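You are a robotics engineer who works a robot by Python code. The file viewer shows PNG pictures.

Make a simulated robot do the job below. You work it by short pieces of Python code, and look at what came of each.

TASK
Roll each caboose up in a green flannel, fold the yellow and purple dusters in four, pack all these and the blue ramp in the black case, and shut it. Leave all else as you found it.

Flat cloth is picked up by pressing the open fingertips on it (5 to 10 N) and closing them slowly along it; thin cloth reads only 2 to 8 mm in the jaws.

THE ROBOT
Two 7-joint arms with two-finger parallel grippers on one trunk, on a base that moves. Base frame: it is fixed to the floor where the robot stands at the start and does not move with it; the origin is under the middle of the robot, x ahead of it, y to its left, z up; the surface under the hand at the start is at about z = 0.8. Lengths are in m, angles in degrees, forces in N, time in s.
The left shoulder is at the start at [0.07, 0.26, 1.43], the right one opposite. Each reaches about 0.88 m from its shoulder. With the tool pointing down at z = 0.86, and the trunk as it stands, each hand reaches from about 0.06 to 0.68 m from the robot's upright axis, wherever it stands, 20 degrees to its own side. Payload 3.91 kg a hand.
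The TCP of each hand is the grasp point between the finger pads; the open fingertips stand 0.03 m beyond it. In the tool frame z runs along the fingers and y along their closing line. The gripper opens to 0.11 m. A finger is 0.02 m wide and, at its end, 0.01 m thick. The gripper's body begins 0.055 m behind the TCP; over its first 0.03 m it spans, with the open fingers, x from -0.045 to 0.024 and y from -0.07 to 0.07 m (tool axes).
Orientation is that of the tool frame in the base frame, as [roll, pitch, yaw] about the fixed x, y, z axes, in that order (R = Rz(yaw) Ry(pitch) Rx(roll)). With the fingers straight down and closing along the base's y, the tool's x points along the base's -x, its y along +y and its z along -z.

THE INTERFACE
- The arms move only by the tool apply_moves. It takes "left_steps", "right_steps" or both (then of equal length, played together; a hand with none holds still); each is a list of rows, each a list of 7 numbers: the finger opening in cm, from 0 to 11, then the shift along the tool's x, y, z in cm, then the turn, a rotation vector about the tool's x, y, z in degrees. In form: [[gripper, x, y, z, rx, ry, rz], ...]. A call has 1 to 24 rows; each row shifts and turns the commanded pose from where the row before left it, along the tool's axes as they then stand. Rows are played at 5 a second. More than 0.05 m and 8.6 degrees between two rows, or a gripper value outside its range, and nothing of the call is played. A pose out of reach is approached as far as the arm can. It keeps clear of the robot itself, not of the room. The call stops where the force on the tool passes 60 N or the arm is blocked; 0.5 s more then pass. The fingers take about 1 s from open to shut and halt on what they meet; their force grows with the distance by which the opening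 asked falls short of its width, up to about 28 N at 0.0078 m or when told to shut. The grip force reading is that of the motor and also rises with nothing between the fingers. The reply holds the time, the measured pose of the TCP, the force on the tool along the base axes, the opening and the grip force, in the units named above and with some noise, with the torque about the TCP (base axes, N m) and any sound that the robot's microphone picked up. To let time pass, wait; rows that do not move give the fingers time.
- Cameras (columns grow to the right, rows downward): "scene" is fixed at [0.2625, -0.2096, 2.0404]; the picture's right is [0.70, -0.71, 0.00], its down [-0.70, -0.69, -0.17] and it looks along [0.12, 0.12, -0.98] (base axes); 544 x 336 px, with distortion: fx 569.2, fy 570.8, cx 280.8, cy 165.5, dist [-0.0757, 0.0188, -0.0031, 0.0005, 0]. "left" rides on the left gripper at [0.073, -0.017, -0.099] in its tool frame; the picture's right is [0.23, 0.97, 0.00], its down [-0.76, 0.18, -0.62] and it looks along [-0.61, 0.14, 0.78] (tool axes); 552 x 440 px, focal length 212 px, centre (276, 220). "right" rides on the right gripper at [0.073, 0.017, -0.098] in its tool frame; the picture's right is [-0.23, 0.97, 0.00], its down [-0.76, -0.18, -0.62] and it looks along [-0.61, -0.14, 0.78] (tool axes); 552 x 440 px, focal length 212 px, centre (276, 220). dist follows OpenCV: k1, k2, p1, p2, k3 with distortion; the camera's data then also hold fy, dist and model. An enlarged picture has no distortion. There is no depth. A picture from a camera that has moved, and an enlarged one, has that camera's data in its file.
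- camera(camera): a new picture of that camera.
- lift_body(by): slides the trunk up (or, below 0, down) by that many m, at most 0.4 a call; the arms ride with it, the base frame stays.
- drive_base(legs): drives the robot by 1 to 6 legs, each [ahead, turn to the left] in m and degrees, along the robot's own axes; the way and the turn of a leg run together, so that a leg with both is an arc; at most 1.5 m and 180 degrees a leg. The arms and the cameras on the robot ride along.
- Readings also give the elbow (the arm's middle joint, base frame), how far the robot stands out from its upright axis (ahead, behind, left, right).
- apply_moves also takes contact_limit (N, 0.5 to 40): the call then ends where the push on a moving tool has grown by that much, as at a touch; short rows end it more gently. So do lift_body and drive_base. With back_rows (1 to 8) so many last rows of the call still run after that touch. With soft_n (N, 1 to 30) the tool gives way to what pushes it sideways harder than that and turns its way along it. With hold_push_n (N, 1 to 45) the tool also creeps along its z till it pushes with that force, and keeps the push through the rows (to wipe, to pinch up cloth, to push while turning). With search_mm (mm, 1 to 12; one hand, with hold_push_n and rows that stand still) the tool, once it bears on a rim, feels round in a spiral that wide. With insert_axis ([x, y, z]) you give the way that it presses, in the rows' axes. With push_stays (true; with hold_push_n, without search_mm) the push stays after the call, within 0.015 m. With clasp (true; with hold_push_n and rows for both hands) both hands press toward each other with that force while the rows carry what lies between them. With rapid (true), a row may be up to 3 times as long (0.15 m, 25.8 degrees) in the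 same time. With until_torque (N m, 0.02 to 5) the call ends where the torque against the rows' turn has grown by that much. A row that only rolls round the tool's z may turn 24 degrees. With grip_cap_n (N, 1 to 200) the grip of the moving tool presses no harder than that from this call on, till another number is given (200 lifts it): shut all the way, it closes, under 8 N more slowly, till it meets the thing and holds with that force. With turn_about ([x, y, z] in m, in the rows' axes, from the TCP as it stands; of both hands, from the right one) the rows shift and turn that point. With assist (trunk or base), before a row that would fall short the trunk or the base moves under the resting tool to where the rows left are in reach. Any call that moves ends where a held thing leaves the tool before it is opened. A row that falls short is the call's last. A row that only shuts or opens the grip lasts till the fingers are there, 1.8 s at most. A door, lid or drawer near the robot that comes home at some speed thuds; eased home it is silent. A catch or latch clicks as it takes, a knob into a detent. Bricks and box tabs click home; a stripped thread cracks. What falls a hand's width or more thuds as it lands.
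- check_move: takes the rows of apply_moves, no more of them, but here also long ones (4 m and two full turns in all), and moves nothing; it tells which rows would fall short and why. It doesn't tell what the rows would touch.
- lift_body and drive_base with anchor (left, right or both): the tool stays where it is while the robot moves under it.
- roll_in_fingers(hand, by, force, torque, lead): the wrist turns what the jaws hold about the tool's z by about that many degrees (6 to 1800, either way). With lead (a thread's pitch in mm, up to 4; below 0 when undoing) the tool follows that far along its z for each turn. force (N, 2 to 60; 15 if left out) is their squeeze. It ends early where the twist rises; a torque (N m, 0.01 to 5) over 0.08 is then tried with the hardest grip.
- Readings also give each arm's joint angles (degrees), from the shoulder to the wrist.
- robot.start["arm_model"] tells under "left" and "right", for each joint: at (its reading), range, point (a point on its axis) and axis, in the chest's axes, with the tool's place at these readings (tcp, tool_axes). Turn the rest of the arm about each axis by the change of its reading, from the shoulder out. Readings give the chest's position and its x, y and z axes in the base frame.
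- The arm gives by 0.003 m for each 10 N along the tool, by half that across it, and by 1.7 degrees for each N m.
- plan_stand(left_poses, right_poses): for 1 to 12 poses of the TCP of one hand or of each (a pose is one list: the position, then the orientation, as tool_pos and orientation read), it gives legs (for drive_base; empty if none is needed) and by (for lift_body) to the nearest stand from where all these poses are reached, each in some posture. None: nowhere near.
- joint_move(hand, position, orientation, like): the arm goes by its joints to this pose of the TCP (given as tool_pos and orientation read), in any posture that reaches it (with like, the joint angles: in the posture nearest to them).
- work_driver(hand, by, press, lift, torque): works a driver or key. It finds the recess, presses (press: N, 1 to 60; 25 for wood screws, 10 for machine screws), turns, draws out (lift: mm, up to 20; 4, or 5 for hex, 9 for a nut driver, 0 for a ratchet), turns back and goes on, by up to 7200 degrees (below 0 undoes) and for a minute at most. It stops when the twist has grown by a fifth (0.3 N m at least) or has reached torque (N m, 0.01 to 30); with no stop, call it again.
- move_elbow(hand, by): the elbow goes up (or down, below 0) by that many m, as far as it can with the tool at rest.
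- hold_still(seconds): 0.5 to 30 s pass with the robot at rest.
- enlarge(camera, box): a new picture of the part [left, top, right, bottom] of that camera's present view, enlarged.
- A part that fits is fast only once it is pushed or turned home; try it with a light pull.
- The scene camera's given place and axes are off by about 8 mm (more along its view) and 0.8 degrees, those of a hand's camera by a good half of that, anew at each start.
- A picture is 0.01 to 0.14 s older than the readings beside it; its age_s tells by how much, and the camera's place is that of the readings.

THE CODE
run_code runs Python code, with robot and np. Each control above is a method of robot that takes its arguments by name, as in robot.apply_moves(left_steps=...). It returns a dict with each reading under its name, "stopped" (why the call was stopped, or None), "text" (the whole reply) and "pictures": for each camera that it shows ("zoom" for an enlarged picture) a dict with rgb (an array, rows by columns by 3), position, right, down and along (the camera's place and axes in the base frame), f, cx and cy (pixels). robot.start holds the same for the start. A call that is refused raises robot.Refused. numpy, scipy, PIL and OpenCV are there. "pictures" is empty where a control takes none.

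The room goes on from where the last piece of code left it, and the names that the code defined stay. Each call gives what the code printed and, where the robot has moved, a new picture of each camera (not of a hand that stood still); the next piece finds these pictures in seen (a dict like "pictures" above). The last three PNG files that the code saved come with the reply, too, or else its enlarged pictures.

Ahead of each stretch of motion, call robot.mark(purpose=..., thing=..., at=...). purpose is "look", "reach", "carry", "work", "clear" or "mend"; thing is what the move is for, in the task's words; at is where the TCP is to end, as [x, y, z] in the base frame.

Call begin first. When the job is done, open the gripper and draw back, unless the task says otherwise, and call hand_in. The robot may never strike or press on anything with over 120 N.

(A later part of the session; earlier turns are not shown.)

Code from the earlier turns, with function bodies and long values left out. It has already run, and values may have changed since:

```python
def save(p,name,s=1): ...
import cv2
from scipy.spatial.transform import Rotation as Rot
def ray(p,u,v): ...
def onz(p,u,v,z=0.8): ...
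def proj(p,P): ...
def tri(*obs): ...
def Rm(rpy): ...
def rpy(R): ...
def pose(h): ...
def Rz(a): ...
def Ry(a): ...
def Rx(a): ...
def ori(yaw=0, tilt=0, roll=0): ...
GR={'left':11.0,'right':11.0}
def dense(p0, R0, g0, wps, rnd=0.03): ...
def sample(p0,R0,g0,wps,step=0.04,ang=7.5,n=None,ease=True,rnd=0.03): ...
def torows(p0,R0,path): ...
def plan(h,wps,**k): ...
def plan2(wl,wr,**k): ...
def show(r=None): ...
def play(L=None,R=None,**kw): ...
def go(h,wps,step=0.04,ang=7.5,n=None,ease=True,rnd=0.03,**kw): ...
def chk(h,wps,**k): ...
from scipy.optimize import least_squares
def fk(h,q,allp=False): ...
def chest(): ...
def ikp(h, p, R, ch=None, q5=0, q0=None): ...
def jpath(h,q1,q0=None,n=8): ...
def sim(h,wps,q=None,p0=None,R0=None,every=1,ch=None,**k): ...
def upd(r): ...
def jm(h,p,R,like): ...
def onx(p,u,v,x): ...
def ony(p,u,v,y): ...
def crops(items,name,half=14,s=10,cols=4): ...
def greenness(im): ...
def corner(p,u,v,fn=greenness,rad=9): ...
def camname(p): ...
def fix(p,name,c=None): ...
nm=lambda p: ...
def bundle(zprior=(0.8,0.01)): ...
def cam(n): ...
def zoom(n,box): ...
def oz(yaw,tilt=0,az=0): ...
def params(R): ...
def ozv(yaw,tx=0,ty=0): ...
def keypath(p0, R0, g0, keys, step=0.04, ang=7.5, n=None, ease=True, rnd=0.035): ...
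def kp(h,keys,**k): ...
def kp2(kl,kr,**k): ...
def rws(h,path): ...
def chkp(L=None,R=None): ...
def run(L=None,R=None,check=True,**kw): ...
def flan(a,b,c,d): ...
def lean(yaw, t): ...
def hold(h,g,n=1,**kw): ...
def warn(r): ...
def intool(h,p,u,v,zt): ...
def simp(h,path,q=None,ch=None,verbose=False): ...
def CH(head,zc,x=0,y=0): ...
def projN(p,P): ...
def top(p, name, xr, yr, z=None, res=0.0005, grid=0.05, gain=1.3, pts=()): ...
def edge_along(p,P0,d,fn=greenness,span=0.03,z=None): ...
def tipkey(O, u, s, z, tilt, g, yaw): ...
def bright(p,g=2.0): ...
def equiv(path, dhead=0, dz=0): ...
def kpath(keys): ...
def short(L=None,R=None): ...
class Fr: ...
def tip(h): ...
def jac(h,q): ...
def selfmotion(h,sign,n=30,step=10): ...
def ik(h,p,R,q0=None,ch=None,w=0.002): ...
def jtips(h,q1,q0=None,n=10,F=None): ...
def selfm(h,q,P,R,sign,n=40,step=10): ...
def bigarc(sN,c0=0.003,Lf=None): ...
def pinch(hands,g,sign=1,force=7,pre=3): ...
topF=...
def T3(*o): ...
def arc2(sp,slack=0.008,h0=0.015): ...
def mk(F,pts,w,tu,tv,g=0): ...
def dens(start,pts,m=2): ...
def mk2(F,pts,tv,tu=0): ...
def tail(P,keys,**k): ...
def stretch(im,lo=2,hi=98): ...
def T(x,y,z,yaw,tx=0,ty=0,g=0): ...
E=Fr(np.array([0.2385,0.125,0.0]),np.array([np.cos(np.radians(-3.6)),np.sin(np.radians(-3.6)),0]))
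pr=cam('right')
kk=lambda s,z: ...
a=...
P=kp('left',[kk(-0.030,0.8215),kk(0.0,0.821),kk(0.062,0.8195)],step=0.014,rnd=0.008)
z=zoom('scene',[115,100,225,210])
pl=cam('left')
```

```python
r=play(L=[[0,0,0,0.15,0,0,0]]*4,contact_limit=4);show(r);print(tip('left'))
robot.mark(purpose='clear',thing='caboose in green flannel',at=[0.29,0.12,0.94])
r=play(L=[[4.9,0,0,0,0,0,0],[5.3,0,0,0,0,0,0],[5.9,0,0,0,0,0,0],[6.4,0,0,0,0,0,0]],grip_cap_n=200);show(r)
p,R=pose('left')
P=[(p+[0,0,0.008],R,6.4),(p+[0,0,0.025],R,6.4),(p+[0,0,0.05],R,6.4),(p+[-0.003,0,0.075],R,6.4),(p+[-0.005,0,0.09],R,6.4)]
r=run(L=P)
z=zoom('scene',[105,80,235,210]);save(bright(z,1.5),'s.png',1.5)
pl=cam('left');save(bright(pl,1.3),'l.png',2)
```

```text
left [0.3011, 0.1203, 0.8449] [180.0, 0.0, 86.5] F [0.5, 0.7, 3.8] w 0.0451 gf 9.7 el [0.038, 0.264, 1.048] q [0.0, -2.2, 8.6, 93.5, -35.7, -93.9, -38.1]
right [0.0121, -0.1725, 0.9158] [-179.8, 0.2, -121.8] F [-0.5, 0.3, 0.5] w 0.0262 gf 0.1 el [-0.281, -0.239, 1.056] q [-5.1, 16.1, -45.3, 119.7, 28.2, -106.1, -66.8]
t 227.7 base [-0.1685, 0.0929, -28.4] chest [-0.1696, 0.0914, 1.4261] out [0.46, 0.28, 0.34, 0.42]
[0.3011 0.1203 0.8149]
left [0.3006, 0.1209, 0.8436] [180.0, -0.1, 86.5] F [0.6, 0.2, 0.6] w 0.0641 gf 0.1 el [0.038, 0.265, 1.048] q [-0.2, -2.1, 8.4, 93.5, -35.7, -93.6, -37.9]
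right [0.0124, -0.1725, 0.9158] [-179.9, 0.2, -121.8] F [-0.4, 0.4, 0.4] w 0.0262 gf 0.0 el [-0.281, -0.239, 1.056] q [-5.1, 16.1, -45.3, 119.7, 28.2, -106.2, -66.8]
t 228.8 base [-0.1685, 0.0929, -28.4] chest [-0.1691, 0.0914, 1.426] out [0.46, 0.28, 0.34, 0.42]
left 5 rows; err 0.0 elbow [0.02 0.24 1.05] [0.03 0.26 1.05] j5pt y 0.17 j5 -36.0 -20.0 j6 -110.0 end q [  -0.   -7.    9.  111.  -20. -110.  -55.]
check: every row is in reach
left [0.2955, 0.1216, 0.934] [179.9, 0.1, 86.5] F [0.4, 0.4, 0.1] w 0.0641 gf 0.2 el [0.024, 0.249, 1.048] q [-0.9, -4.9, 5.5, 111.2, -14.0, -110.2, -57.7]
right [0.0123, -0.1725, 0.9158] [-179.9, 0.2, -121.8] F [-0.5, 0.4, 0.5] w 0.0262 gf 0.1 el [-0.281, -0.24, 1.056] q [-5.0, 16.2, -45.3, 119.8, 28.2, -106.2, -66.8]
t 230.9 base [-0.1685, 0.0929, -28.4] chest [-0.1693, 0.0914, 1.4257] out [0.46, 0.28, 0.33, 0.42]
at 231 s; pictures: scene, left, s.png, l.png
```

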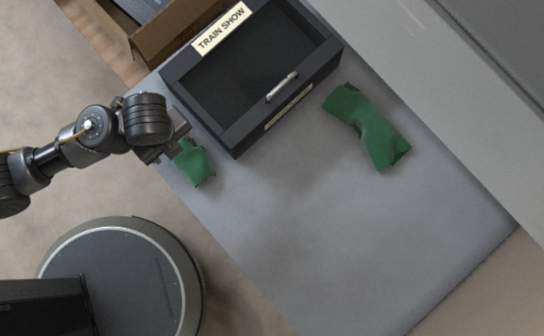

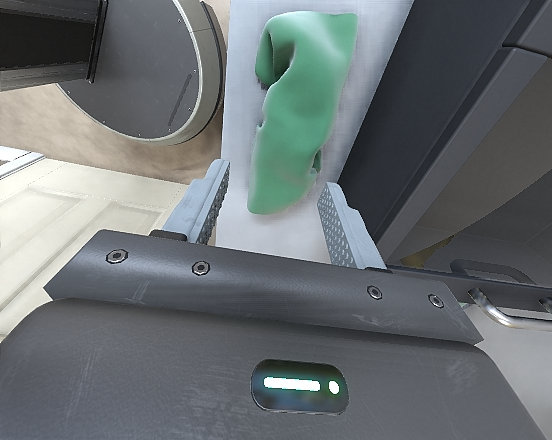

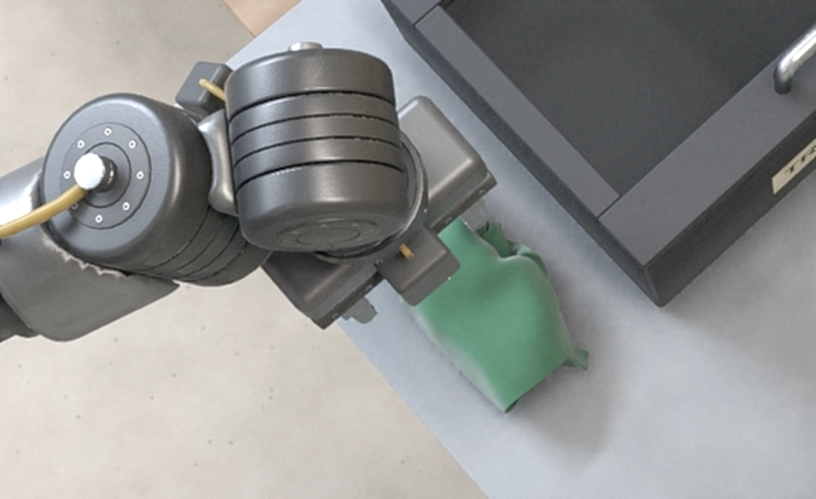

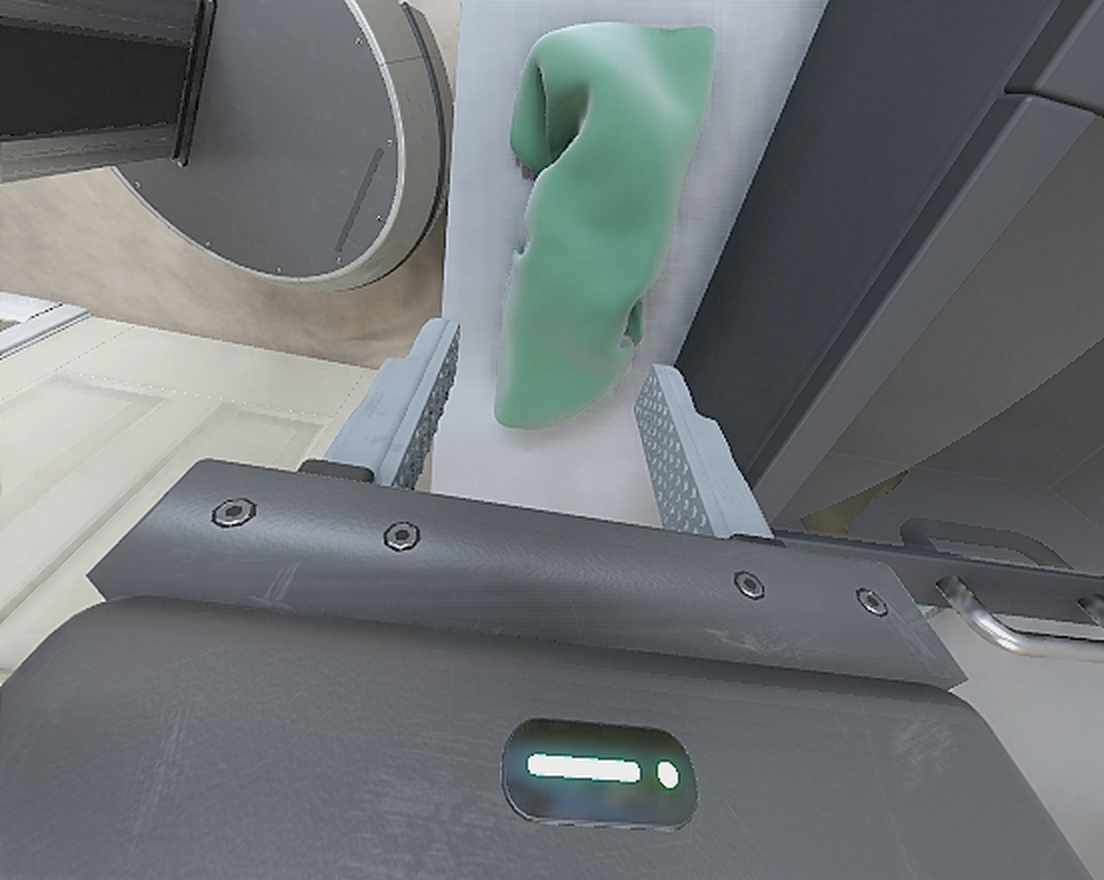

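```python
print(chest())
def Rtool(az,pitch,roll=0):
    # z along (az,pitch up); roll 0: camera (tool x) on top; roll +90: camera on the right; -90: on the left
    a,b=np.radians([az,pitch]);z=np.array([np.cos(a)*np.cos(b),np.sin(a)*np.cos(b),np.sin(b)])
    x=np.array([-np.cos(a)*np.sin(b),-np.sin(a)*np.sin(b),np.cos(b)]);y=np.cross(z,x)
    return np.c_[x,y,z]@Rz(roll)
print(Rtool(0,0,90).round(2))
from scipy.spatial.transform import Slerp
def spath(h,keys,step=0.04,ang=7.5,n=None,start=None,ease=True):
    # keys: (pos,R,g); smooth spline through them
    from scipy.interpolate import PchipInterpolator,CubicSpline
    from scipy.spatial.transform import RotationSpline
    p0,R0=pose(h) if start is None else start[:2];g0=GR[h] if start is None else start[2]
    Ps=np.array([p0]+[k[0] for k in keys]);Rs=Rot.from_matrix(np.array([R0]+[k[1] for k in keys]));G=np.array([g0]+[k[2] for k in keys],float)
    d=[max(np.linalg.norm(Ps[i+1]-Ps[i])/step,np.degrees((Rs[i].inv()*Rs[i+1]).magnitude())/ang,abs(G[i+1]-G[i])/2.5,1e-3) for i in range(len(keys))]
    c=np.r_[0,np.cumsum(d)];T_=c[-1]
    if n is None:n=max(1,int(np.ceil(T_*1.06+(1.0 if ease and T_>2 else 0)-1e-3)))
    w=np.ones(n)
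    if ease and n>3:w[0]=.55;w[-1]=.45
    t=np.clip(np.cumsum(w)/w.sum()*T_,0,T_)
    fp=PchipInterpolator(c,Ps) if len(keys)>1 else (lambda tt:Ps[0]+np.outer(tt/T_,Ps[1]-Ps[0]))
    return list(zip(fp(t),Slerp(c,Rs)(t).as_matrix(),np.interp(t,c,G)))
for goal,az,pt in(((0.20,0.55,1.10),70,-5),((0.25,0.6,1.12),60,-5),((0.15,0.6,1.10),80,-5)):
    P=spath('left',[(np.array([0.28,0.25,0.98]),Rtool(80,-62,0),5),(np.array(goal),Rtool(az,pt,0),4)])
    simp('left',P);chkp(P)
```

```text
(array([-0.1693,  0.0914,  1.4257]), array([[ 0.8798,  0.4754,  0.    ],
       [-0.4754,  0.8798, -0.0001],
       [-0.0001,  0.    ,  1.    ]]))
[[ 0.  0.  1.]
 [-1. -0.  0.]
 [ 0. -1.  0.]]
left 14 rows; err 0.0637 elbow [0.03 0.26 1.05] [0.26 0.62 1.4 ] j5pt y 0.17 j5 -15.0 38.0 j6 -115.0 end q [  63.   92. -147.  132.   13. -115.  -16.]
check: left hand would fall short: row 2, 3, 4, 5, 6, 7, 8, 10, 11, 12, 13, 14 (row 2: joint 6 at its end (1 is at the shoulder); short by 0.012 m and 3.0 degrees; another posture of the arm reaches the last pose; with assist the robot looks for a place from which the rows are in reach)
left 16 rows; err 0.0402 elbow [-0.05  0.26  1.05] [0.1  0.6  1.22] j5pt y 0.17 j5 -84.0 0.0 j6 -115.0 end q [ -50.   39.   40.  134.  -84. -115.  -12.]
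check: left hand would fall short: row 2, 3, 4, 5, 6, 10, 11, 12, 13, 14, 15, 16 (row 2: joint 6 at its end (1 is at the shoulder); short by 0.009 m and 2.0 degrees; another posture of the arm reaches the last pose; with assist the robot looks for a place from which the rows are in reach)
left 16 rows; err 0.0554 elbow [0.03 0.26 1.05] [0.27 0.63 1.4 ] j5pt y 0.17 j5 -15.0 54.0 j6 -115.0 end q [  51.   92. -147.  131.   28. -115.  -15.]
check: left hand would fall short: row 2, 3, 4, 5, 6, 7, 8, 9, 11, 12, 13, 14, 15, 16 (row 2: joint 6 at its end (1 is at the shoulder); short by 0.011 m and 2.0 degrees; another posture of the arm reaches the last pose; with assist the robot looks for a place from which the rows are in reach)
at 231 s; pictures: scene
```

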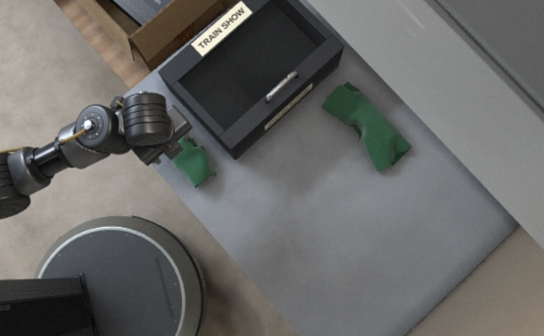

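```python
def RF(x,y,z):
    c,C=chest();return np.array([c[0],c[1],0])+C@np.array([x,y,0])+[0,0,z]
def HD(): c,C=chest();return np.degrees(np.arctan2(C[1,0],C[0,0]))
h=HD()
kl=[(RF(0.455,0.21,1.02),Rtool(h+8,-52,-90),5),(RF(0.54,0.13,1.22),Rtool(h,0,-90),4)]
kr=[(RF(0.43,-0.15,1.02),Rtool(h,-52,90),3.2),(RF(0.54,-0.13,1.22),Rtool(h,0,90),4)]
def sp2(kl,kr,**k):
    n=max(len(spath('left',kl,**k)),len(spath('right',kr,**k)));return spath('left',kl,n=n,**k),spath('right',kr,n=n,**k)
L,R=sp2(kl,kr)
simp('left',L,verbose=True);simp('right',R,verbose=True);chkp(L,R)
```

```text
1 [0.299 0.117 0.939] [  -2.   -4.    4.  113.  -15. -108.  -57.] 0.0 el [0.02 0.26 1.05] j5pt [0.23 0.17 1.1 ]
2 [0.305 0.108 0.95 ] [  -3.   -2.    1.  115.  -17. -104.  -54.] 0.0 el [0.02 0.27 1.05] j5pt [0.22 0.17 1.11]
3 [0.311 0.099 0.963] [  -3.    1.   -3.  118.  -19. -100.  -50.] 0.0 el [0.03 0.29 1.05] j5pt [0.22 0.17 1.12]
4 [0.317 0.089 0.977] [ -3.   6.  -8. 120. -21. -96. -44.] 0.0 el [0.04 0.31 1.05] j5pt [0.22 0.17 1.12]
5 [0.322 0.078 0.992] [ -1.  12. -15. 122. -24. -93. -36.] 0.0 el [0.07 0.34 1.05] j5pt [0.22 0.18 1.13]
6 [0.328 0.067 1.009] [  4.  21. -24. 124. -28. -91. -23.] 0.0 el [0.12 0.37 1.07] j5pt [0.23 0.18 1.15]
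7 [0.333 0.055 1.027] [ 13.  29. -37. 125. -35. -89.  -3.] 0.0 el [0.18 0.39 1.1 ] j5pt [0.24 0.17 1.17]
8 [0.338 0.043 1.047] [ 25.  34. -52. 126. -47. -90.  21.] 0.0 el [0.25 0.38 1.14] j5pt [0.25 0.16 1.2 ]
9 [0.343 0.03  1.069] [ 35.  35. -61. 127. -58. -94.  39.] 0.0 el [0.28 0.36 1.17] j5pt [0.26 0.13 1.22]
10 [0.348 0.017 1.093] [ 41.  33. -67. 127. -65. -98.  49.] 0.0 el [0.3  0.34 1.18] j5pt [0.25 0.12 1.23]
11 [0.352 0.002 1.118] [  45.   31.  -70.  128.  -70. -103.   56.] 0.0 el [0.31 0.32 1.19] j5pt [0.25 0.1  1.24]
12 [ 0.357 -0.012  1.146] [  49.   29.  -73.  127.  -74. -107.   60.] 0.0 el [0.32 0.3  1.2 ] j5pt [0.25 0.08 1.25]
13 [ 0.361 -0.028  1.175] [  52.   27.  -75.  127.  -77. -112.   63.] 0.0 el [0.33 0.28 1.22] j5pt [0.24 0.07 1.26]
14 [ 0.366 -0.044  1.206] [  62.   26.  -86.  126.  -71. -115.   65.] 0.0 el [0.36 0.26 1.26] j5pt [0.24 0.05 1.28]
15 [ 0.368 -0.051  1.22 ] [  78.   24. -108.  126.  -50. -115.   64.] 0.0001 el [0.38 0.23 1.34] j5pt [0.24 0.05 1.28]
left 15 rows; err 0.0001 elbow [0.02 0.23 1.05] [0.38 0.39 1.34] j5pt y 0.05 j5 -77.0 -15.0 j6 -115.0 end q [  78.   24. -108.  126.  -50. -115.   64.]
1 [ 0.026 -0.181  0.924] [  -3.   17.  -46.  121.   27. -105.  -65.] 0.0 el [-0.27 -0.25  1.06] j5pt [-0.06 -0.17  1.09]
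2 [ 0.049 -0.196  0.94 ] [  -0.   20.  -48.  122.   25. -102.  -61.] 0.0 el [-0.26 -0.27  1.06] j5pt [-0.05 -0.18  1.1 ]
3 [ 0.072 -0.21   0.956] [  4.  22. -51. 123.  22. -99. -56.] 0.0 el [-0.25 -0.3   1.07] j5pt [-0.05 -0.19  1.11]
4 [ 0.094 -0.223  0.974] [  8.  25. -55. 124.  19. -96. -49.] 0.0 el [-0.24 -0.33  1.08] j5pt [-0.04 -0.21  1.12]
5 [ 0.113 -0.234  0.993] [ 15.  29. -60. 125.  14. -93. -39.] 0.0 el [-0.22 -0.36  1.1 ] j5pt [-0.03 -0.22  1.13]
6 [ 0.132 -0.242  1.013] [ 23.  33. -68. 126.   6. -91. -24.] 0.0 el [-0.19 -0.4   1.12] j5pt [-0.02 -0.24  1.15]
7 [ 0.148 -0.249  1.033] [ 35.  36. -78. 127.  -4. -91.  -5.] 0.0 el [-0.15 -0.43  1.16] j5pt [-0.   -0.25  1.17]
8 [ 0.164 -0.255  1.055] [ 47.  36. -88. 127. -16. -92.  14.] 0.0 el [-0.11 -0.46  1.2 ] j5pt [ 0.02 -0.26  1.19]
9 [ 0.179 -0.261  1.078] [ 56.  34. -95. 128. -26. -94.  30.] 0.0 el [-0.08 -0.46  1.24] j5pt [ 0.03 -0.26  1.21]
10 [ 0.193 -0.267  1.101] [  63.   32. -100.  128.  -33.  -97.   41.] 0.0 el [-0.05 -0.46  1.26] j5pt [ 0.05 -0.25  1.23]
11 [ 0.207 -0.272  1.126] [  67.   29. -103.  128.  -38. -101.   49.] 0.0 el [-0.03 -0.46  1.29] j5pt [ 0.06 -0.25  1.25]
12 [ 0.219 -0.275  1.152] [  71.   28. -106.  127.  -42. -105.   55.] 0.0 el [-0.01 -0.46  1.31] j5pt [ 0.07 -0.24  1.26]
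13 [ 0.23  -0.278  1.179] [  74.   26. -107.  127.  -45. -109.   60.] 0.0 el [ 0.   -0.45  1.32] j5pt [ 0.08 -0.24  1.27]
14 [ 0.24  -0.28   1.207] [  77.   24. -108.  126.  -48. -113.   63.] 0.0 el [ 0.01 -0.45  1.34] j5pt [ 0.09 -0.23  1.28]
15 [ 0.244 -0.28   1.22 ] [  78.   23. -109.  126.  -49. -115.   64.] 0.0 el [ 0.02 -0.45  1.34] j5pt [ 0.09 -0.23  1.28]
right 15 rows; err 0.0 elbow [-0.27 -0.46  1.06] [ 0.02 -0.25  1.34] j5pt y -0.26 j5 -49.0 27.0 j6 -115.0 end q [  78.   23. -109.  126.  -49. -115.   64.]
check: every row is in reach
at 231 s; pictures: scene
```

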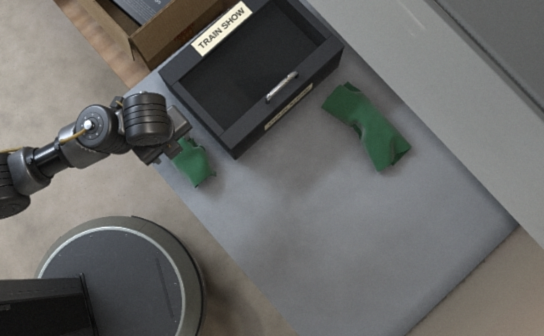

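```python
h=HD()
for xr,yi in((0.66,10),(0.70,10),(0.70,0)):
    kl=[(RF(0.53,0.21,1.02),Rtool(h+3-yi,-50,-90),5),(RF(xr,0.13,1.22),Rtool(h-yi,0,-90),4)]
    kr=[(RF(0.50,-0.15,1.02),Rtool(h+yi+5,-50,90),3.2),(RF(xr,-0.13,1.22),Rtool(h+yi,0,90),4)]
    L,R=sp2(kl,kr)
    simp('left',L);simp('right',R);chkp(L,R)
    print([np.round(x,2) for x in ikp('right',R[-1][0],R[-1][1])[:3]])
```

```text
left 16 rows; err 0.0 elbow [0.03 0.23 1.05] [0.16 0.31 1.08] j5pt y 0.05 j5 -24.0 14.0 j6 -108.0 end q [ 19.   4. -24. 107.  14. -34. -87.]
right 16 rows; err 0.0 elbow [-0.27 -0.25  1.05] [-0.08 -0.14  1.08] j5pt y -0.25 j5 -2.0 28.0 j6 -105.0 end q [ 15. -10.  -7. 107.  -1. -34. -98.]
check: every row is in reach
[array([ 15.53,  -9.57,  -7.65, 106.89,   0.  , -33.69, -97.08]), np.float64(0.0), np.float64(0.0)]
left 16 rows; err 0.0 elbow [0.02 0.21 1.05] [0.18 0.3  1.09] j5pt y 0.04 j5 -23.0 12.0 j6 -108.0 end q [ 24.   4. -23.  98.  12. -32. -83.]
right 16 rows; err 0.0 elbow [-0.27 -0.26  1.05] [-0.06 -0.14  1.09] j5pt y -0.27 j5 -3.0 28.0 j6 -105.0 end q [ 21. -11.  -5.  99.  -2. -31. -97.]
check: every row is in reach
[array([ 21.16,  -8.49,  -7.41,  98.67,   0.  , -30.84, -95.17]), np.float64(0.0), np.float64(0.0)]
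left 15 rows; err 0.0 elbow [0.03 0.24 1.05] [0.34 0.37 1.24] j5pt y 0.02 j5 -20.0 64.0 j6 -108.0 end q [ 59.  22. -93.  92.  64. -53. -56.]
right 15 rows; err 0.0 elbow [-0.27 -0.38  1.06] [-0.04 -0.25  1.17] j5pt y -0.26 j5 23.0 54.0 j6 -105.0 end q [ 44.  18. -68.  94.  54. -44. -70.]
check: every row is in reach
[array([  20.35,  -23.  ,    0.84,   97.4 ,    7.81,  -26.01, -115.42]), np.float64(0.0), np.float64(0.0)]
at 231 s; pictures: scene
```

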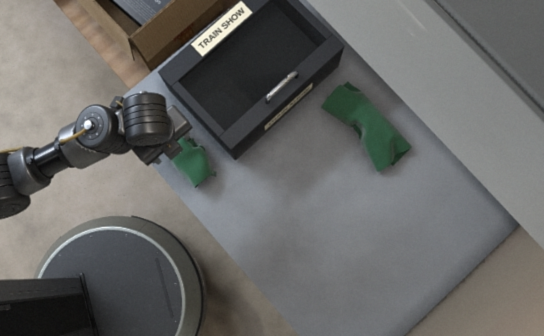

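```python
xr,yi=0.66,13
kl=[(RF(0.53,0.21,1.02),Rtool(h-5,-52,-90),5),(RF(xr,0.13,1.21),Rtool(h-yi,-5,-90),4)]
kr=[(RF(0.50,-0.15,1.02),Rtool(h+yi+4,-52,90),3.2),(RF(xr,-0.13,1.21),Rtool(h+yi,-5,90),4)]
L,R=sp2(kl,kr)
robot.mark(purpose='reach',thing='yellow duster',at=[0.66,0.0,1.27])
r=run(L,R)
pl=cam('left');pr=cam('right')
save(np.rot90(bright(pl,1.4),1),'l.png',1.6);save(np.rot90(bright(pr,1.6),-1),'r.png',1.6)
```

```text
left 15 rows; err 0.0 elbow [0.03 0.25 1.05] [0.18 0.31 1.09] j5pt y 0.07 j5 -23.0 10.0 j6 -108.0 end q [ 21.   9. -26. 107.  10. -40. -79.]
right 15 rows; err 0.0 elbow [-0.27 -0.25  1.05] [-0.08 -0.14  1.08] j5pt y -0.27 j5 -11.0 28.0 j6 -105.0 end q [ 16. -11.  -3. 107.  -8. -40. -95.]
check: every row is in reach
left [0.4735, -0.1087, 1.2098] [95.0, -0.1, 48.8] F [0.1, 0.6, 0.5] w 0.0401 gf 0.0 el [0.199, 0.264, 1.095] q [23.5, 12.6, -32.3, 107.1, 14.5, -40.7, -75.6]
right [0.3496, -0.3367, 1.2107] [-95.2, -0.2, -105.5] F [-0.2, -0.1, 0.3] w 0.0401 gf 0.0 el [-0.086, -0.189, 1.076] q [16.5, -7.5, -7.2, 107.6, -4.3, -40.4, -92.8]
t 235.3 base [-0.1685, 0.0929, -28.4] chest [-0.1692, 0.0909, 1.4265] out [0.69, 0.28, 0.4, 0.32]
at 235 s; pictures: scene, right, left, l.png, r.png
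```

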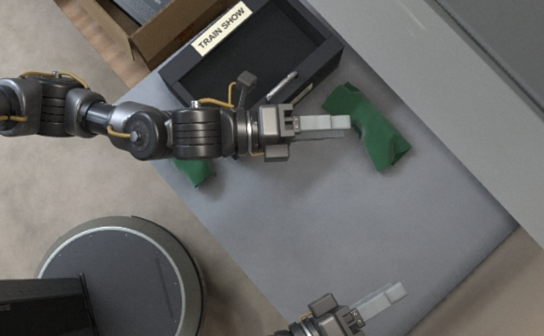

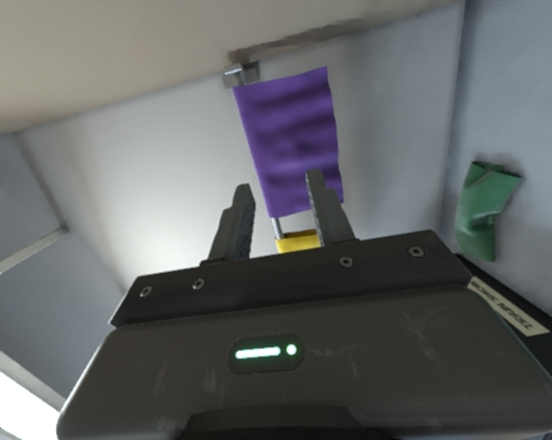

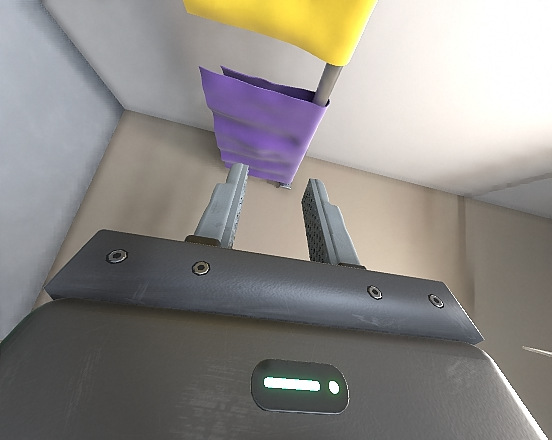

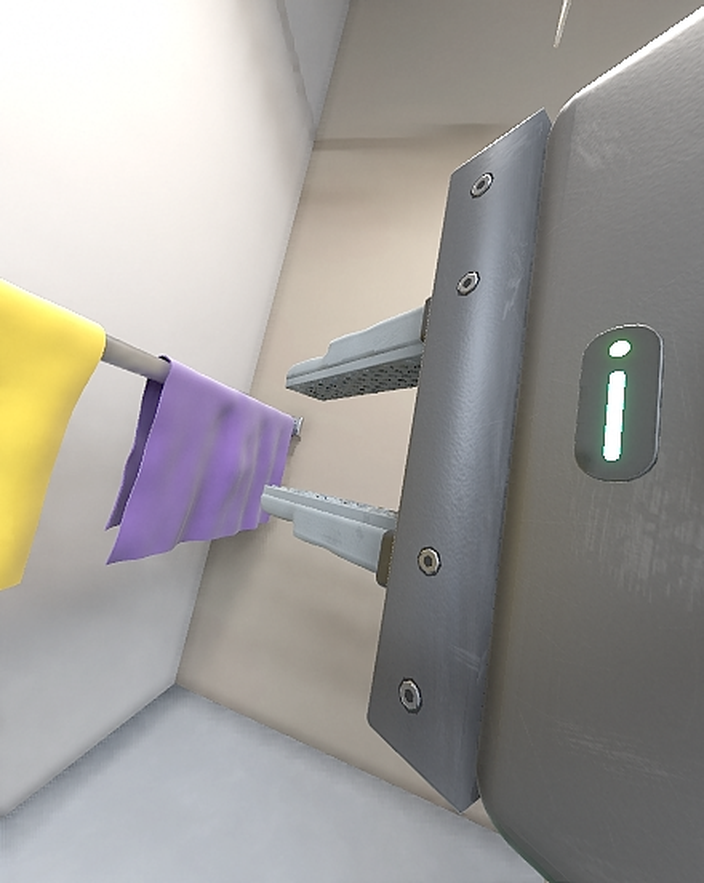

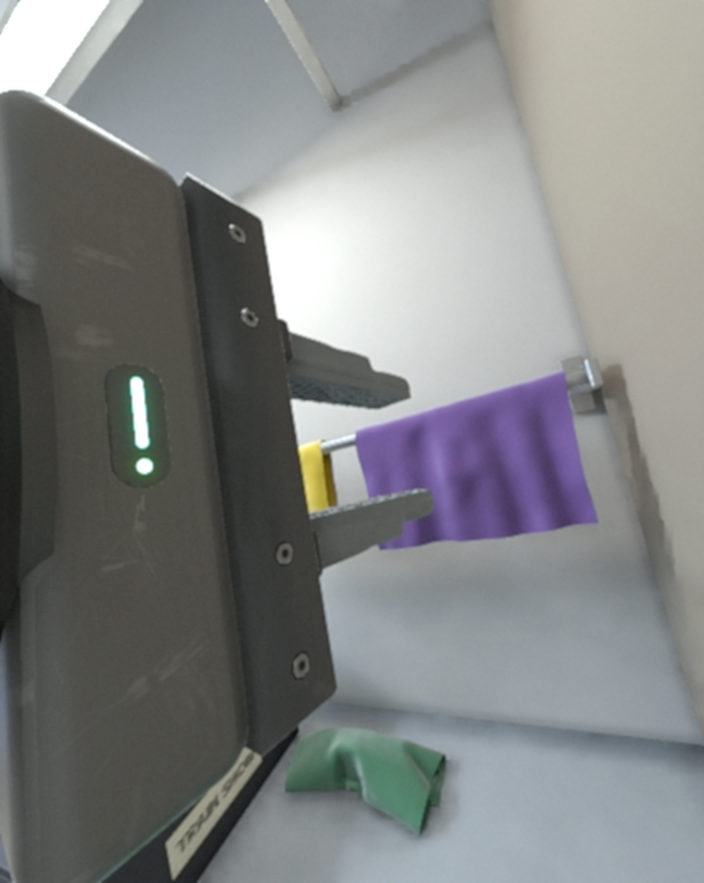

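```python
zl=zoom('left',[175,0,385,200]);zr=zoom('right',[205,50,365,260])
save(bright(zl,1.4),'l.png',1.8);save(bright(zr,1.9),'r.png',1.8)
print(zl['rgb'].shape,zr['rgb'].shape)
```

```text
(440, 552, 3) (440, 552, 3)
at 235 s; pictures: l.png, r.png
```

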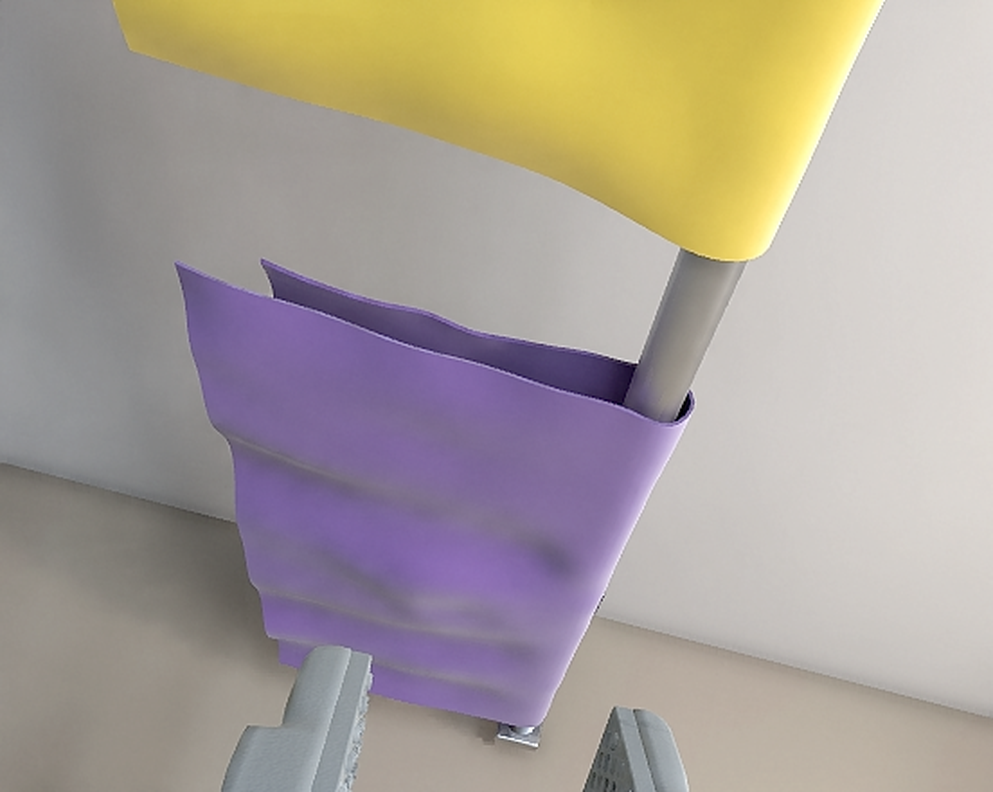

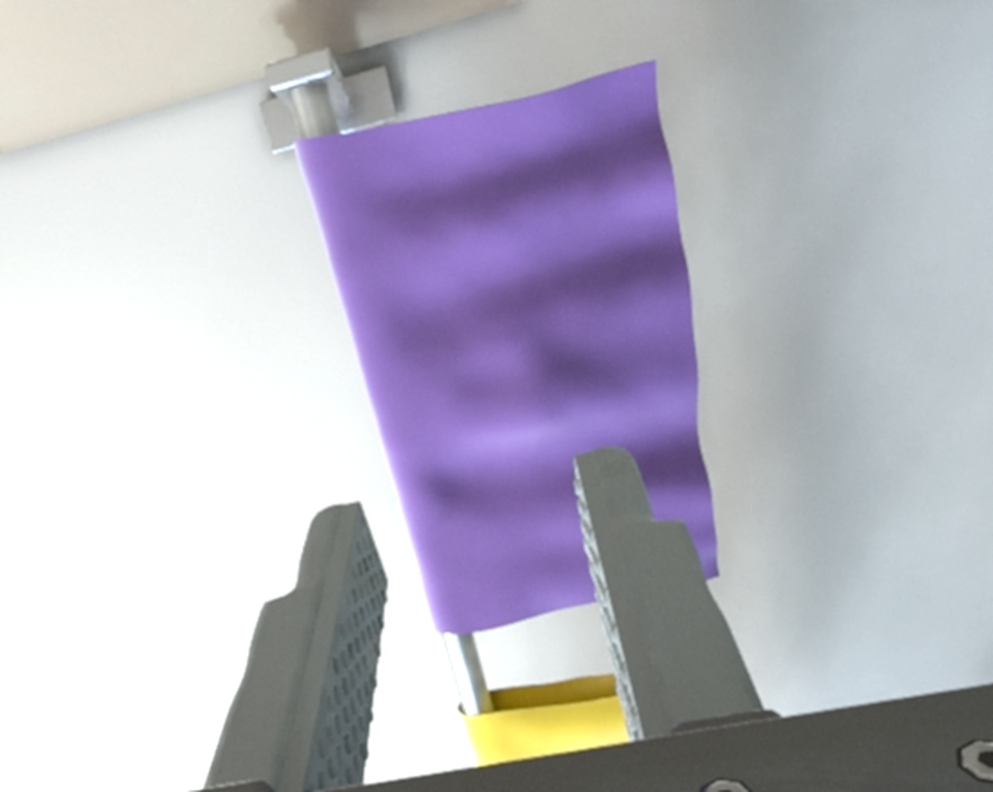

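```python
s=1.8
def t2(a,b):return tri((zl,a[0]/s,a[1]/s),(zr,b[0]/s,b[1]/s))
print('purple LF bottom',t2((176,262),(718,575)))
print('purple L top',t2((692,410),(438,630)))
print('purple R top',t2((542,722),(296,143)))
print('purple RF bottom',t2((281,661),(655,61)))
print('yellow R top',t2((768,250),(459,708)))
print('rail mid at purple',t2((652,410),(459,640)),'at yellow',t2((713,258),(477,708)))
PLF=t2((176,262),(718,575))[0]
print('purple LB bottom',ony(zl,262/s,260/s,PLF[1]),ony(zl,262/s,260/s,PLF[1]+0.005))
Xr=t2((713,258),(477,708))[0];o,d1=ray(zl,681/s,250/s);o,d2=ray(zl,745/s,265/s)
print('rail dia',np.linalg.norm(Xr-o)*np.arccos(d1@d2))
print('yellow RF bottom',ony(zl,131/s,50/s,-0.14),ony(zl,131/s,50/s,-0.15))
```

```text
purple LF bottom (array([ 0.6472, -0.2133,  1.0884]), [0.0011, 0.0011])
purple L top (array([ 0.6508, -0.219 ,  1.2494]), [0.0007, 0.0007])
purple R top (array([ 0.6343, -0.4626,  1.2496]), [0.0003, 0.0003])
purple RF bottom (array([ 0.6287, -0.4545,  1.0935]), [0.0, 0.0])
yellow R top (array([ 0.6548, -0.1657,  1.2498]), [0.0003, 0.0003])
rail mid at purple (array([ 0.6421, -0.2137,  1.2373]), [0.0007, 0.0007]) at yellow (array([ 0.6484, -0.1664,  1.2375]), [0.001, 0.001])
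purple LB bottom [ 0.6557 -0.2133  1.1108] [ 0.651  -0.2083  1.1128]
rail dia 0.0167786570266873
yellow RF bottom [ 0.6272 -0.14    1.1015] [ 0.6393 -0.15    1.0949]
at 235 s; pictures: none, as the robot has not moved
```

```python
robot.mark(purpose='reach',thing='yellow duster',at=[0.58,-0.03,1.21])
r=upd(robot.drive_base(legs=[[0.085,20]]));show(r)
pl=cam('left');pr=cam('right')
save(np.rot90(bright(pl,1.2),1),'l.png',1.6);save(np.rot90(bright(pr,1.4),-1),'r.png',1.6)
```

```text
left [0.5843, 0.0986, 1.2095] [95.0, 0.0, 69.0] F [0.6, 0.5, -0.1] w 0.0401 gf 0.1 el [0.199, 0.353, 1.095] q [23.5, 12.6, -32.3, 107.1, 14.4, -40.7, -75.5]
right [0.5468, -0.158, 1.2102] [-95.0, -0.1, -85.4] F [-0.4, 0.0, 0.5] w 0.0401 gf 0.1 el [0.086, -0.17, 1.076] q [16.6, -7.4, -7.3, 107.4, -4.3, -40.0, -92.7]
t 237.4 base [-0.0877, 0.0648, -8.2] chest [-0.0882, 0.0648, 1.4265] out [0.69, 0.28, 0.4, 0.32]
at 237 s; pictures: scene, right, left, l.png, r.png
```

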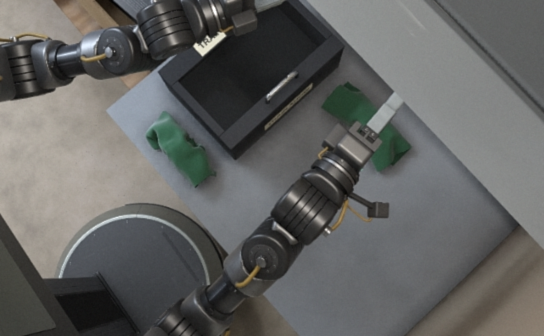

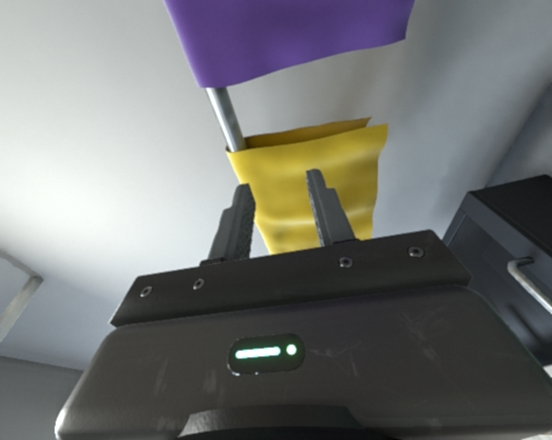

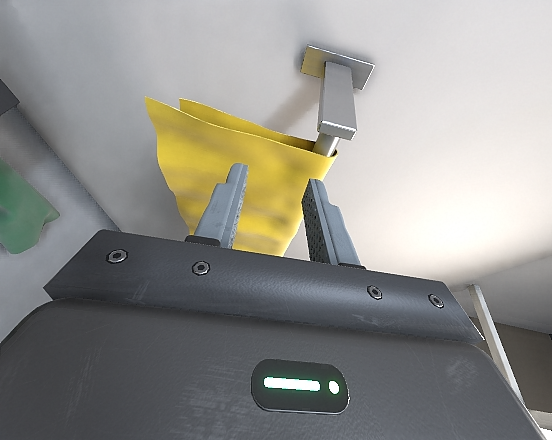

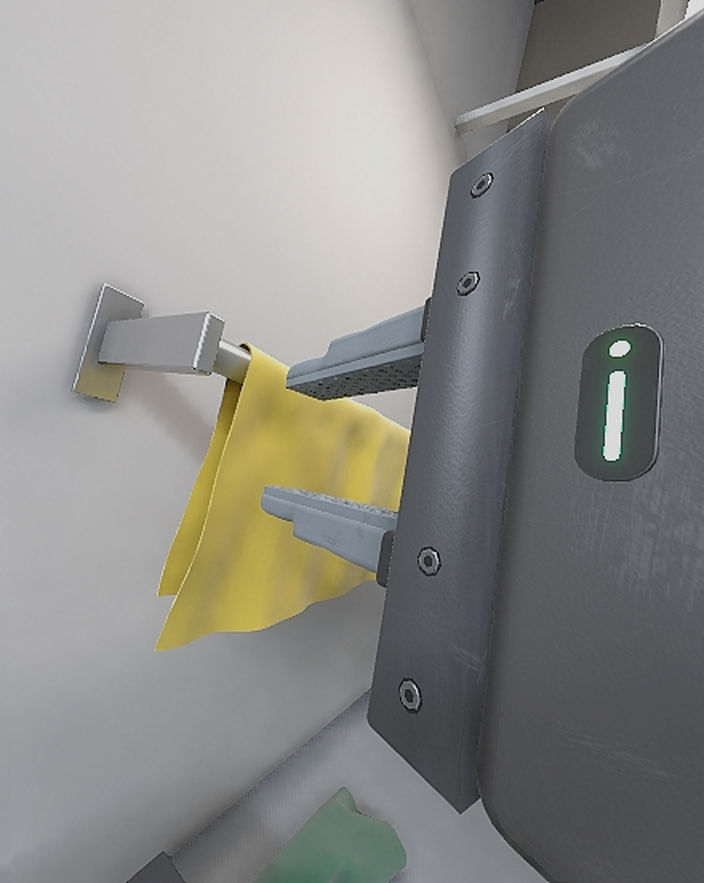

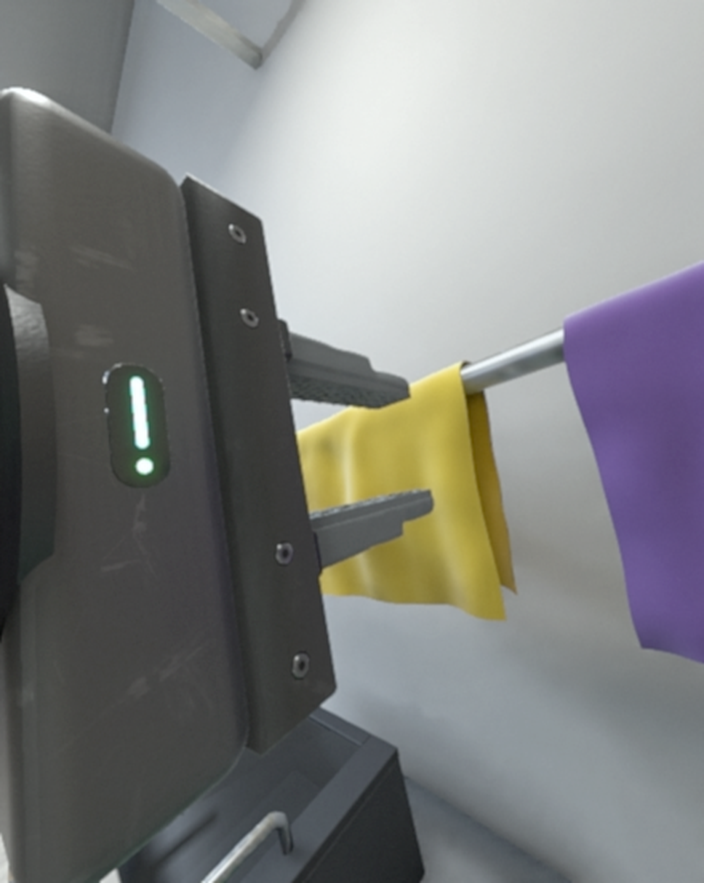

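```python
zl0,zr0=zl,zr
zl=zoom('left',[130,30,390,230]);zr=zoom('right',[185,60,405,230])
save(bright(zl,1.1),'l.png',1.8);save(bright(zr,1.6),'r.png',1.8)
```

```text
at 237 s; pictures: l.png, r.png
```

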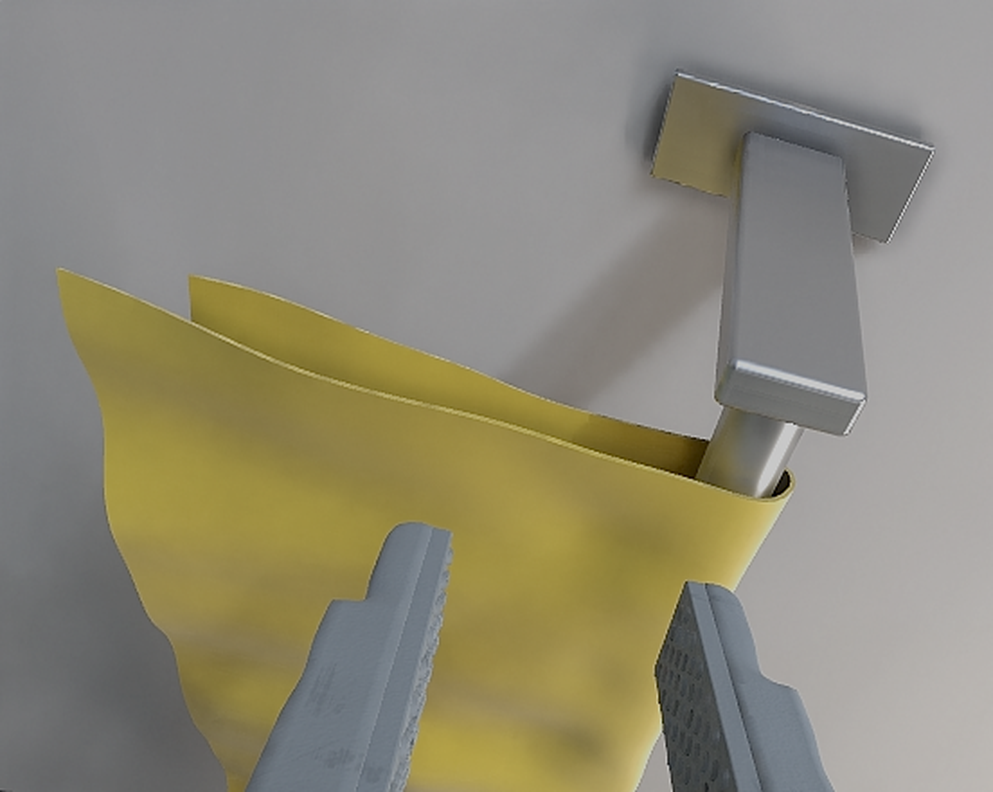

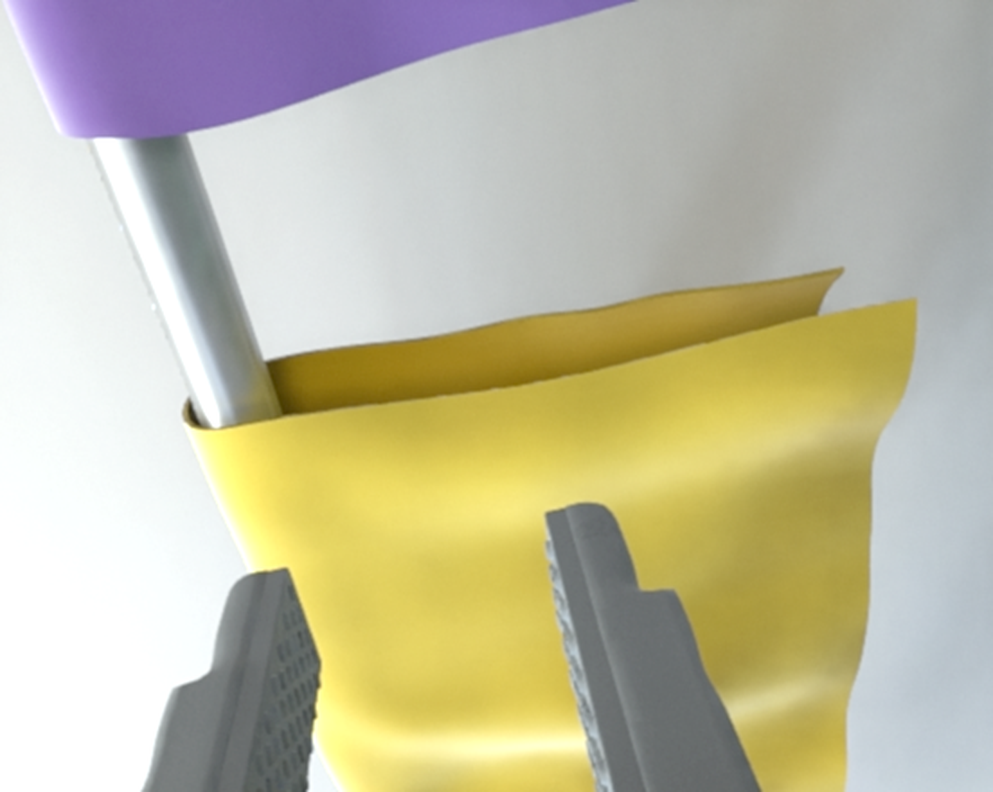

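```python
sil=[(zl0,681,250,-1),(zl0,625,402,-1),(zl0,745,265,1),(zl0,683,400,1),(zr0,443,635,1),(zr0,466,712,1),(zr0,472,634,-1),(zr0,492,710,-1),
(zl,722,410,-1),(zl,698,478,-1),(zl,802,430,1),(zl,772,493,1),(zr,89,140,1),(zr,197,420,1),(zr,188,136,-1),(zr,281,412,-1)]
YR=tri((zl0,768/s,250/s),(zr0,459/s,708/s),(zr,184/s,410/s));PL=tri((zl0,692/s,410/s),(zr0,438/s,630/s),(zr,60/s,130/s));print(YR,PL)
def res(v,k=0.064):
    x0,z0,r_=v;a=np.array([k,1,0]);a/=np.linalg.norm(a);o_=[]
    for p,u,w,sg in sil:
        o,d=ray(p,u/s,w/s);n=np.cross(d,a);n/=np.linalg.norm(n);n*=np.sign(n[2])
        o_.append((o-np.array([x0,0,z0]))@n-sg*r_)
    return np.array(o_)
f=least_squares(res,[0.665,1.238,0.008]);print(f.x,(f.fun*1000).round(1))
def onplane(p,u,v,x0,k=0.064):
    o,d=ray(p,u,v);n=np.array([1,-k,0]);t=(x0-o@n)/(d@n);return o+t*d
for x0 in(0.664,0.668):
    print(x0,'YL top',onplane(zl,793/s,485/s,x0),'YR top',onplane(zr,184/s,410/s,x0))
YL=onplane(zl,793/s,485/s,0.665)
print('L front/back bottom',ony(zl,57/s,268/s,YL[1]),ony(zl,189/s,275/s,YL[1]))
print('R front/back bottom',ony(zr,916/s,299/s,-0.165),ony(zr,844/s,267/s,-0.165),tri((zl0,131/s,50/s),(zr,916/s,299/s)))
print('L on planes',onplane(zl,57/s,268/s,0.657),onplane(zl,189/s,275/s,0.673))
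print('R on planes',onplane(zr,916/s,299/s,0.657),onplane(zr,844/s,267/s,0.673))
```

```text
(array([ 0.6538, -0.1649,  1.2502]), [0.0004, 0.0014, 0.0017]) (array([ 0.6503, -0.2189,  1.2504]), [0.0005, 0.0018, 0.0023])
[0.6594 1.2379 0.0082] [-1.5 -1.4 -1.3 -1.4  0.  -0.7  0.5  0.6 -0.6  0.1 -0.2  0.1  1.2  2.3
  1.1  1.2]
0.664 YL top [0.6692 0.0807 1.2516] YR top [ 0.6535 -0.1636  1.2515]
0.668 YL top [0.673  0.0778 1.2528] YR top [ 0.6576 -0.1621  1.2524]
L front/back bottom [0.6776 0.08   1.0813] [0.6872 0.08   1.1065]
R front/back bottom [ 0.6133 -0.165   1.1126] [ 0.6345 -0.165   1.1161] (array([ 0.6416, -0.1513,  1.0953]), [0.0014, 0.0014])
L on planes [0.6628 0.091  1.0921] [0.6785 0.0861 1.1113]
R on planes [ 0.6475 -0.1489  1.0937] [ 0.6632 -0.153   1.1024]
at 237 s; pictures: none, as the robot has not moved
```

```python
RAZ=-3.66;ra=np.array([0.064,1,0]);ra/=np.linalg.norm(ra)
def railpt(y):return np.array([0.664+0.064*y,y,1.238])
def Rrail(roll,pitch,inward):
    R=Rtool(RAZ,-pitch,roll)      # inward: swing the fingers toward the tool's -x (away from the camera side)
    return R@Rot.from_euler('y',-inward,degrees=True).as_matrix()
def atrail(y,R,depth,g): return (railpt(y)+(depth-0.03)*R[:,2],R,g)
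RLy=Rrail(-90,38,9);RRy=Rrail(90,38,4);print(RLy.round(2),RRy.round(2))
yL,yR=0.061,-0.1445
kl=[atrail(yL,RLy,-0.035,3.6),atrail(yL,RLy,-0.022,3.6)];kr=[atrail(yR,RRy,-0.035,3.6),atrail(yR,RRy,-0.022,3.6)]
L,R=sp2(kl,kr)
for a,B,g in L:print((a+0.03*B[:,2]).round(3),end=' ')
simp('left',L);simp('right',R);chkp(L,R)
n_=np.array([np.cos(np.radians(RAZ)),np.sin(np.radians(RAZ)),0])
def more(P,y,R):
    a=atrail(y,R,0.003,0);b=(a[0]-0.06*R[:,2],R,0);c=(a[0]-0.17*n_+[0,0,0.05],R,0)
    return P+spath(None,[a],start=P[-1])+spath(None,[b,c],start=a)
L2,R2=more(L,yL,RLy),more(R,yR,RRy)
simp('left',L2);simp('right',R2);chkp(L2,R2)
```

```text
[[ 0.19  0.61  0.77]
 [ 0.98 -0.04 -0.21]
 [-0.1   0.79 -0.61]] [[-0.01 -0.61  0.79]
 [-1.    0.04  0.02]
 [-0.04 -0.79 -0.61]]
[0.612 0.087 1.223] [0.614 0.085 1.245] [0.618 0.081 1.256] [0.624 0.077 1.261] [0.631 0.073 1.261] [0.641 0.068 1.259] [0.651 0.066 1.251] left 7 rows; err 0.0 elbow [0.21 0.24 1.1 ] [0.3  0.35 1.18] j5pt y 0.13 j5 9.0 14.0 j6 -90.0 end q [ 44.  -3. -22.  96.   9. -88. -75.]
right 7 rows; err 0.0 elbow [ 0.1  -0.2   1.08] [ 0.23 -0.16  1.18] j5pt y -0.17 j5 -2.0 17.0 j6 -87.0 end q [ 45.  -7. -17.  92.  16. -85. -93.]
check: every row is in reach
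left 15 rows; err 0.0 elbow [0.21 0.24 1.1 ] [0.3  0.35 1.18] j5pt y 0.13 j5 5.0 14.0 j6 -112.0 end q [  42.    5.  -35.  127.    5. -112.  -57.]
right 15 rows; err 0.0 elbow [ 0.1  -0.26  1.08] [ 0.24 -0.16  1.19] j5pt y -0.17 j5 -2.0 17.0 j6 -110.0 end q [  41.    5.  -31.  125.   14. -110.  -75.]
check: every row is in reach
at 237 s; pictures: scene
```

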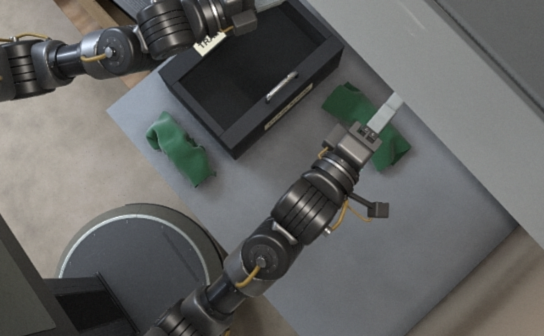

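```python
robot.mark(purpose='reach',thing='yellow duster',at=atrail(yR,RRy,0.003,0)[0].tolist())
r=run(L,R,check=False)
def railview(h,y,name):
    z=zoom(h,[180,90,380,260]);im=bright(z,1.15 if h=='left' else 1.6).copy()
    p,R=pose(h)
    for yy in np.linspace(y-0.06,y+0.06,25):
        u,v=proj(z,railpt(yy));cv2.circle(im,(int(u),int(v)),1,(255,0,0),-1)
    save(im,name,1.6);return z
zl=railview('left',yL,'l.png');zr=railview('right',yR,'r.png')
```

```text
left [0.628, 0.0716, 1.2695] [127.6, 5.5, 79.2] F [0.6, 0.5, 0.1] w 0.0372 gf 0.1 el [0.295, 0.244, 1.176] q [44.1, -2.5, -21.4, 96.3, 6.3, -87.6, -72.7]
right [0.6141, -0.1455, 1.2703] [-127.9, 2.4, -90.6] F [-0.5, 0.0, 0.3] w 0.0372 gf 0.1 el [0.236, -0.186, 1.185] q [45.4, -7.5, -17.9, 91.4, 21.6, -85.0, -97.4]
t 239.3 base [-0.0877, 0.0648, -8.2] chest [-0.0882, 0.0647, 1.4265] out [0.77, 0.28, 0.32, 0.32]
at 239 s; pictures: scene, right, left, l.png, r.png
```

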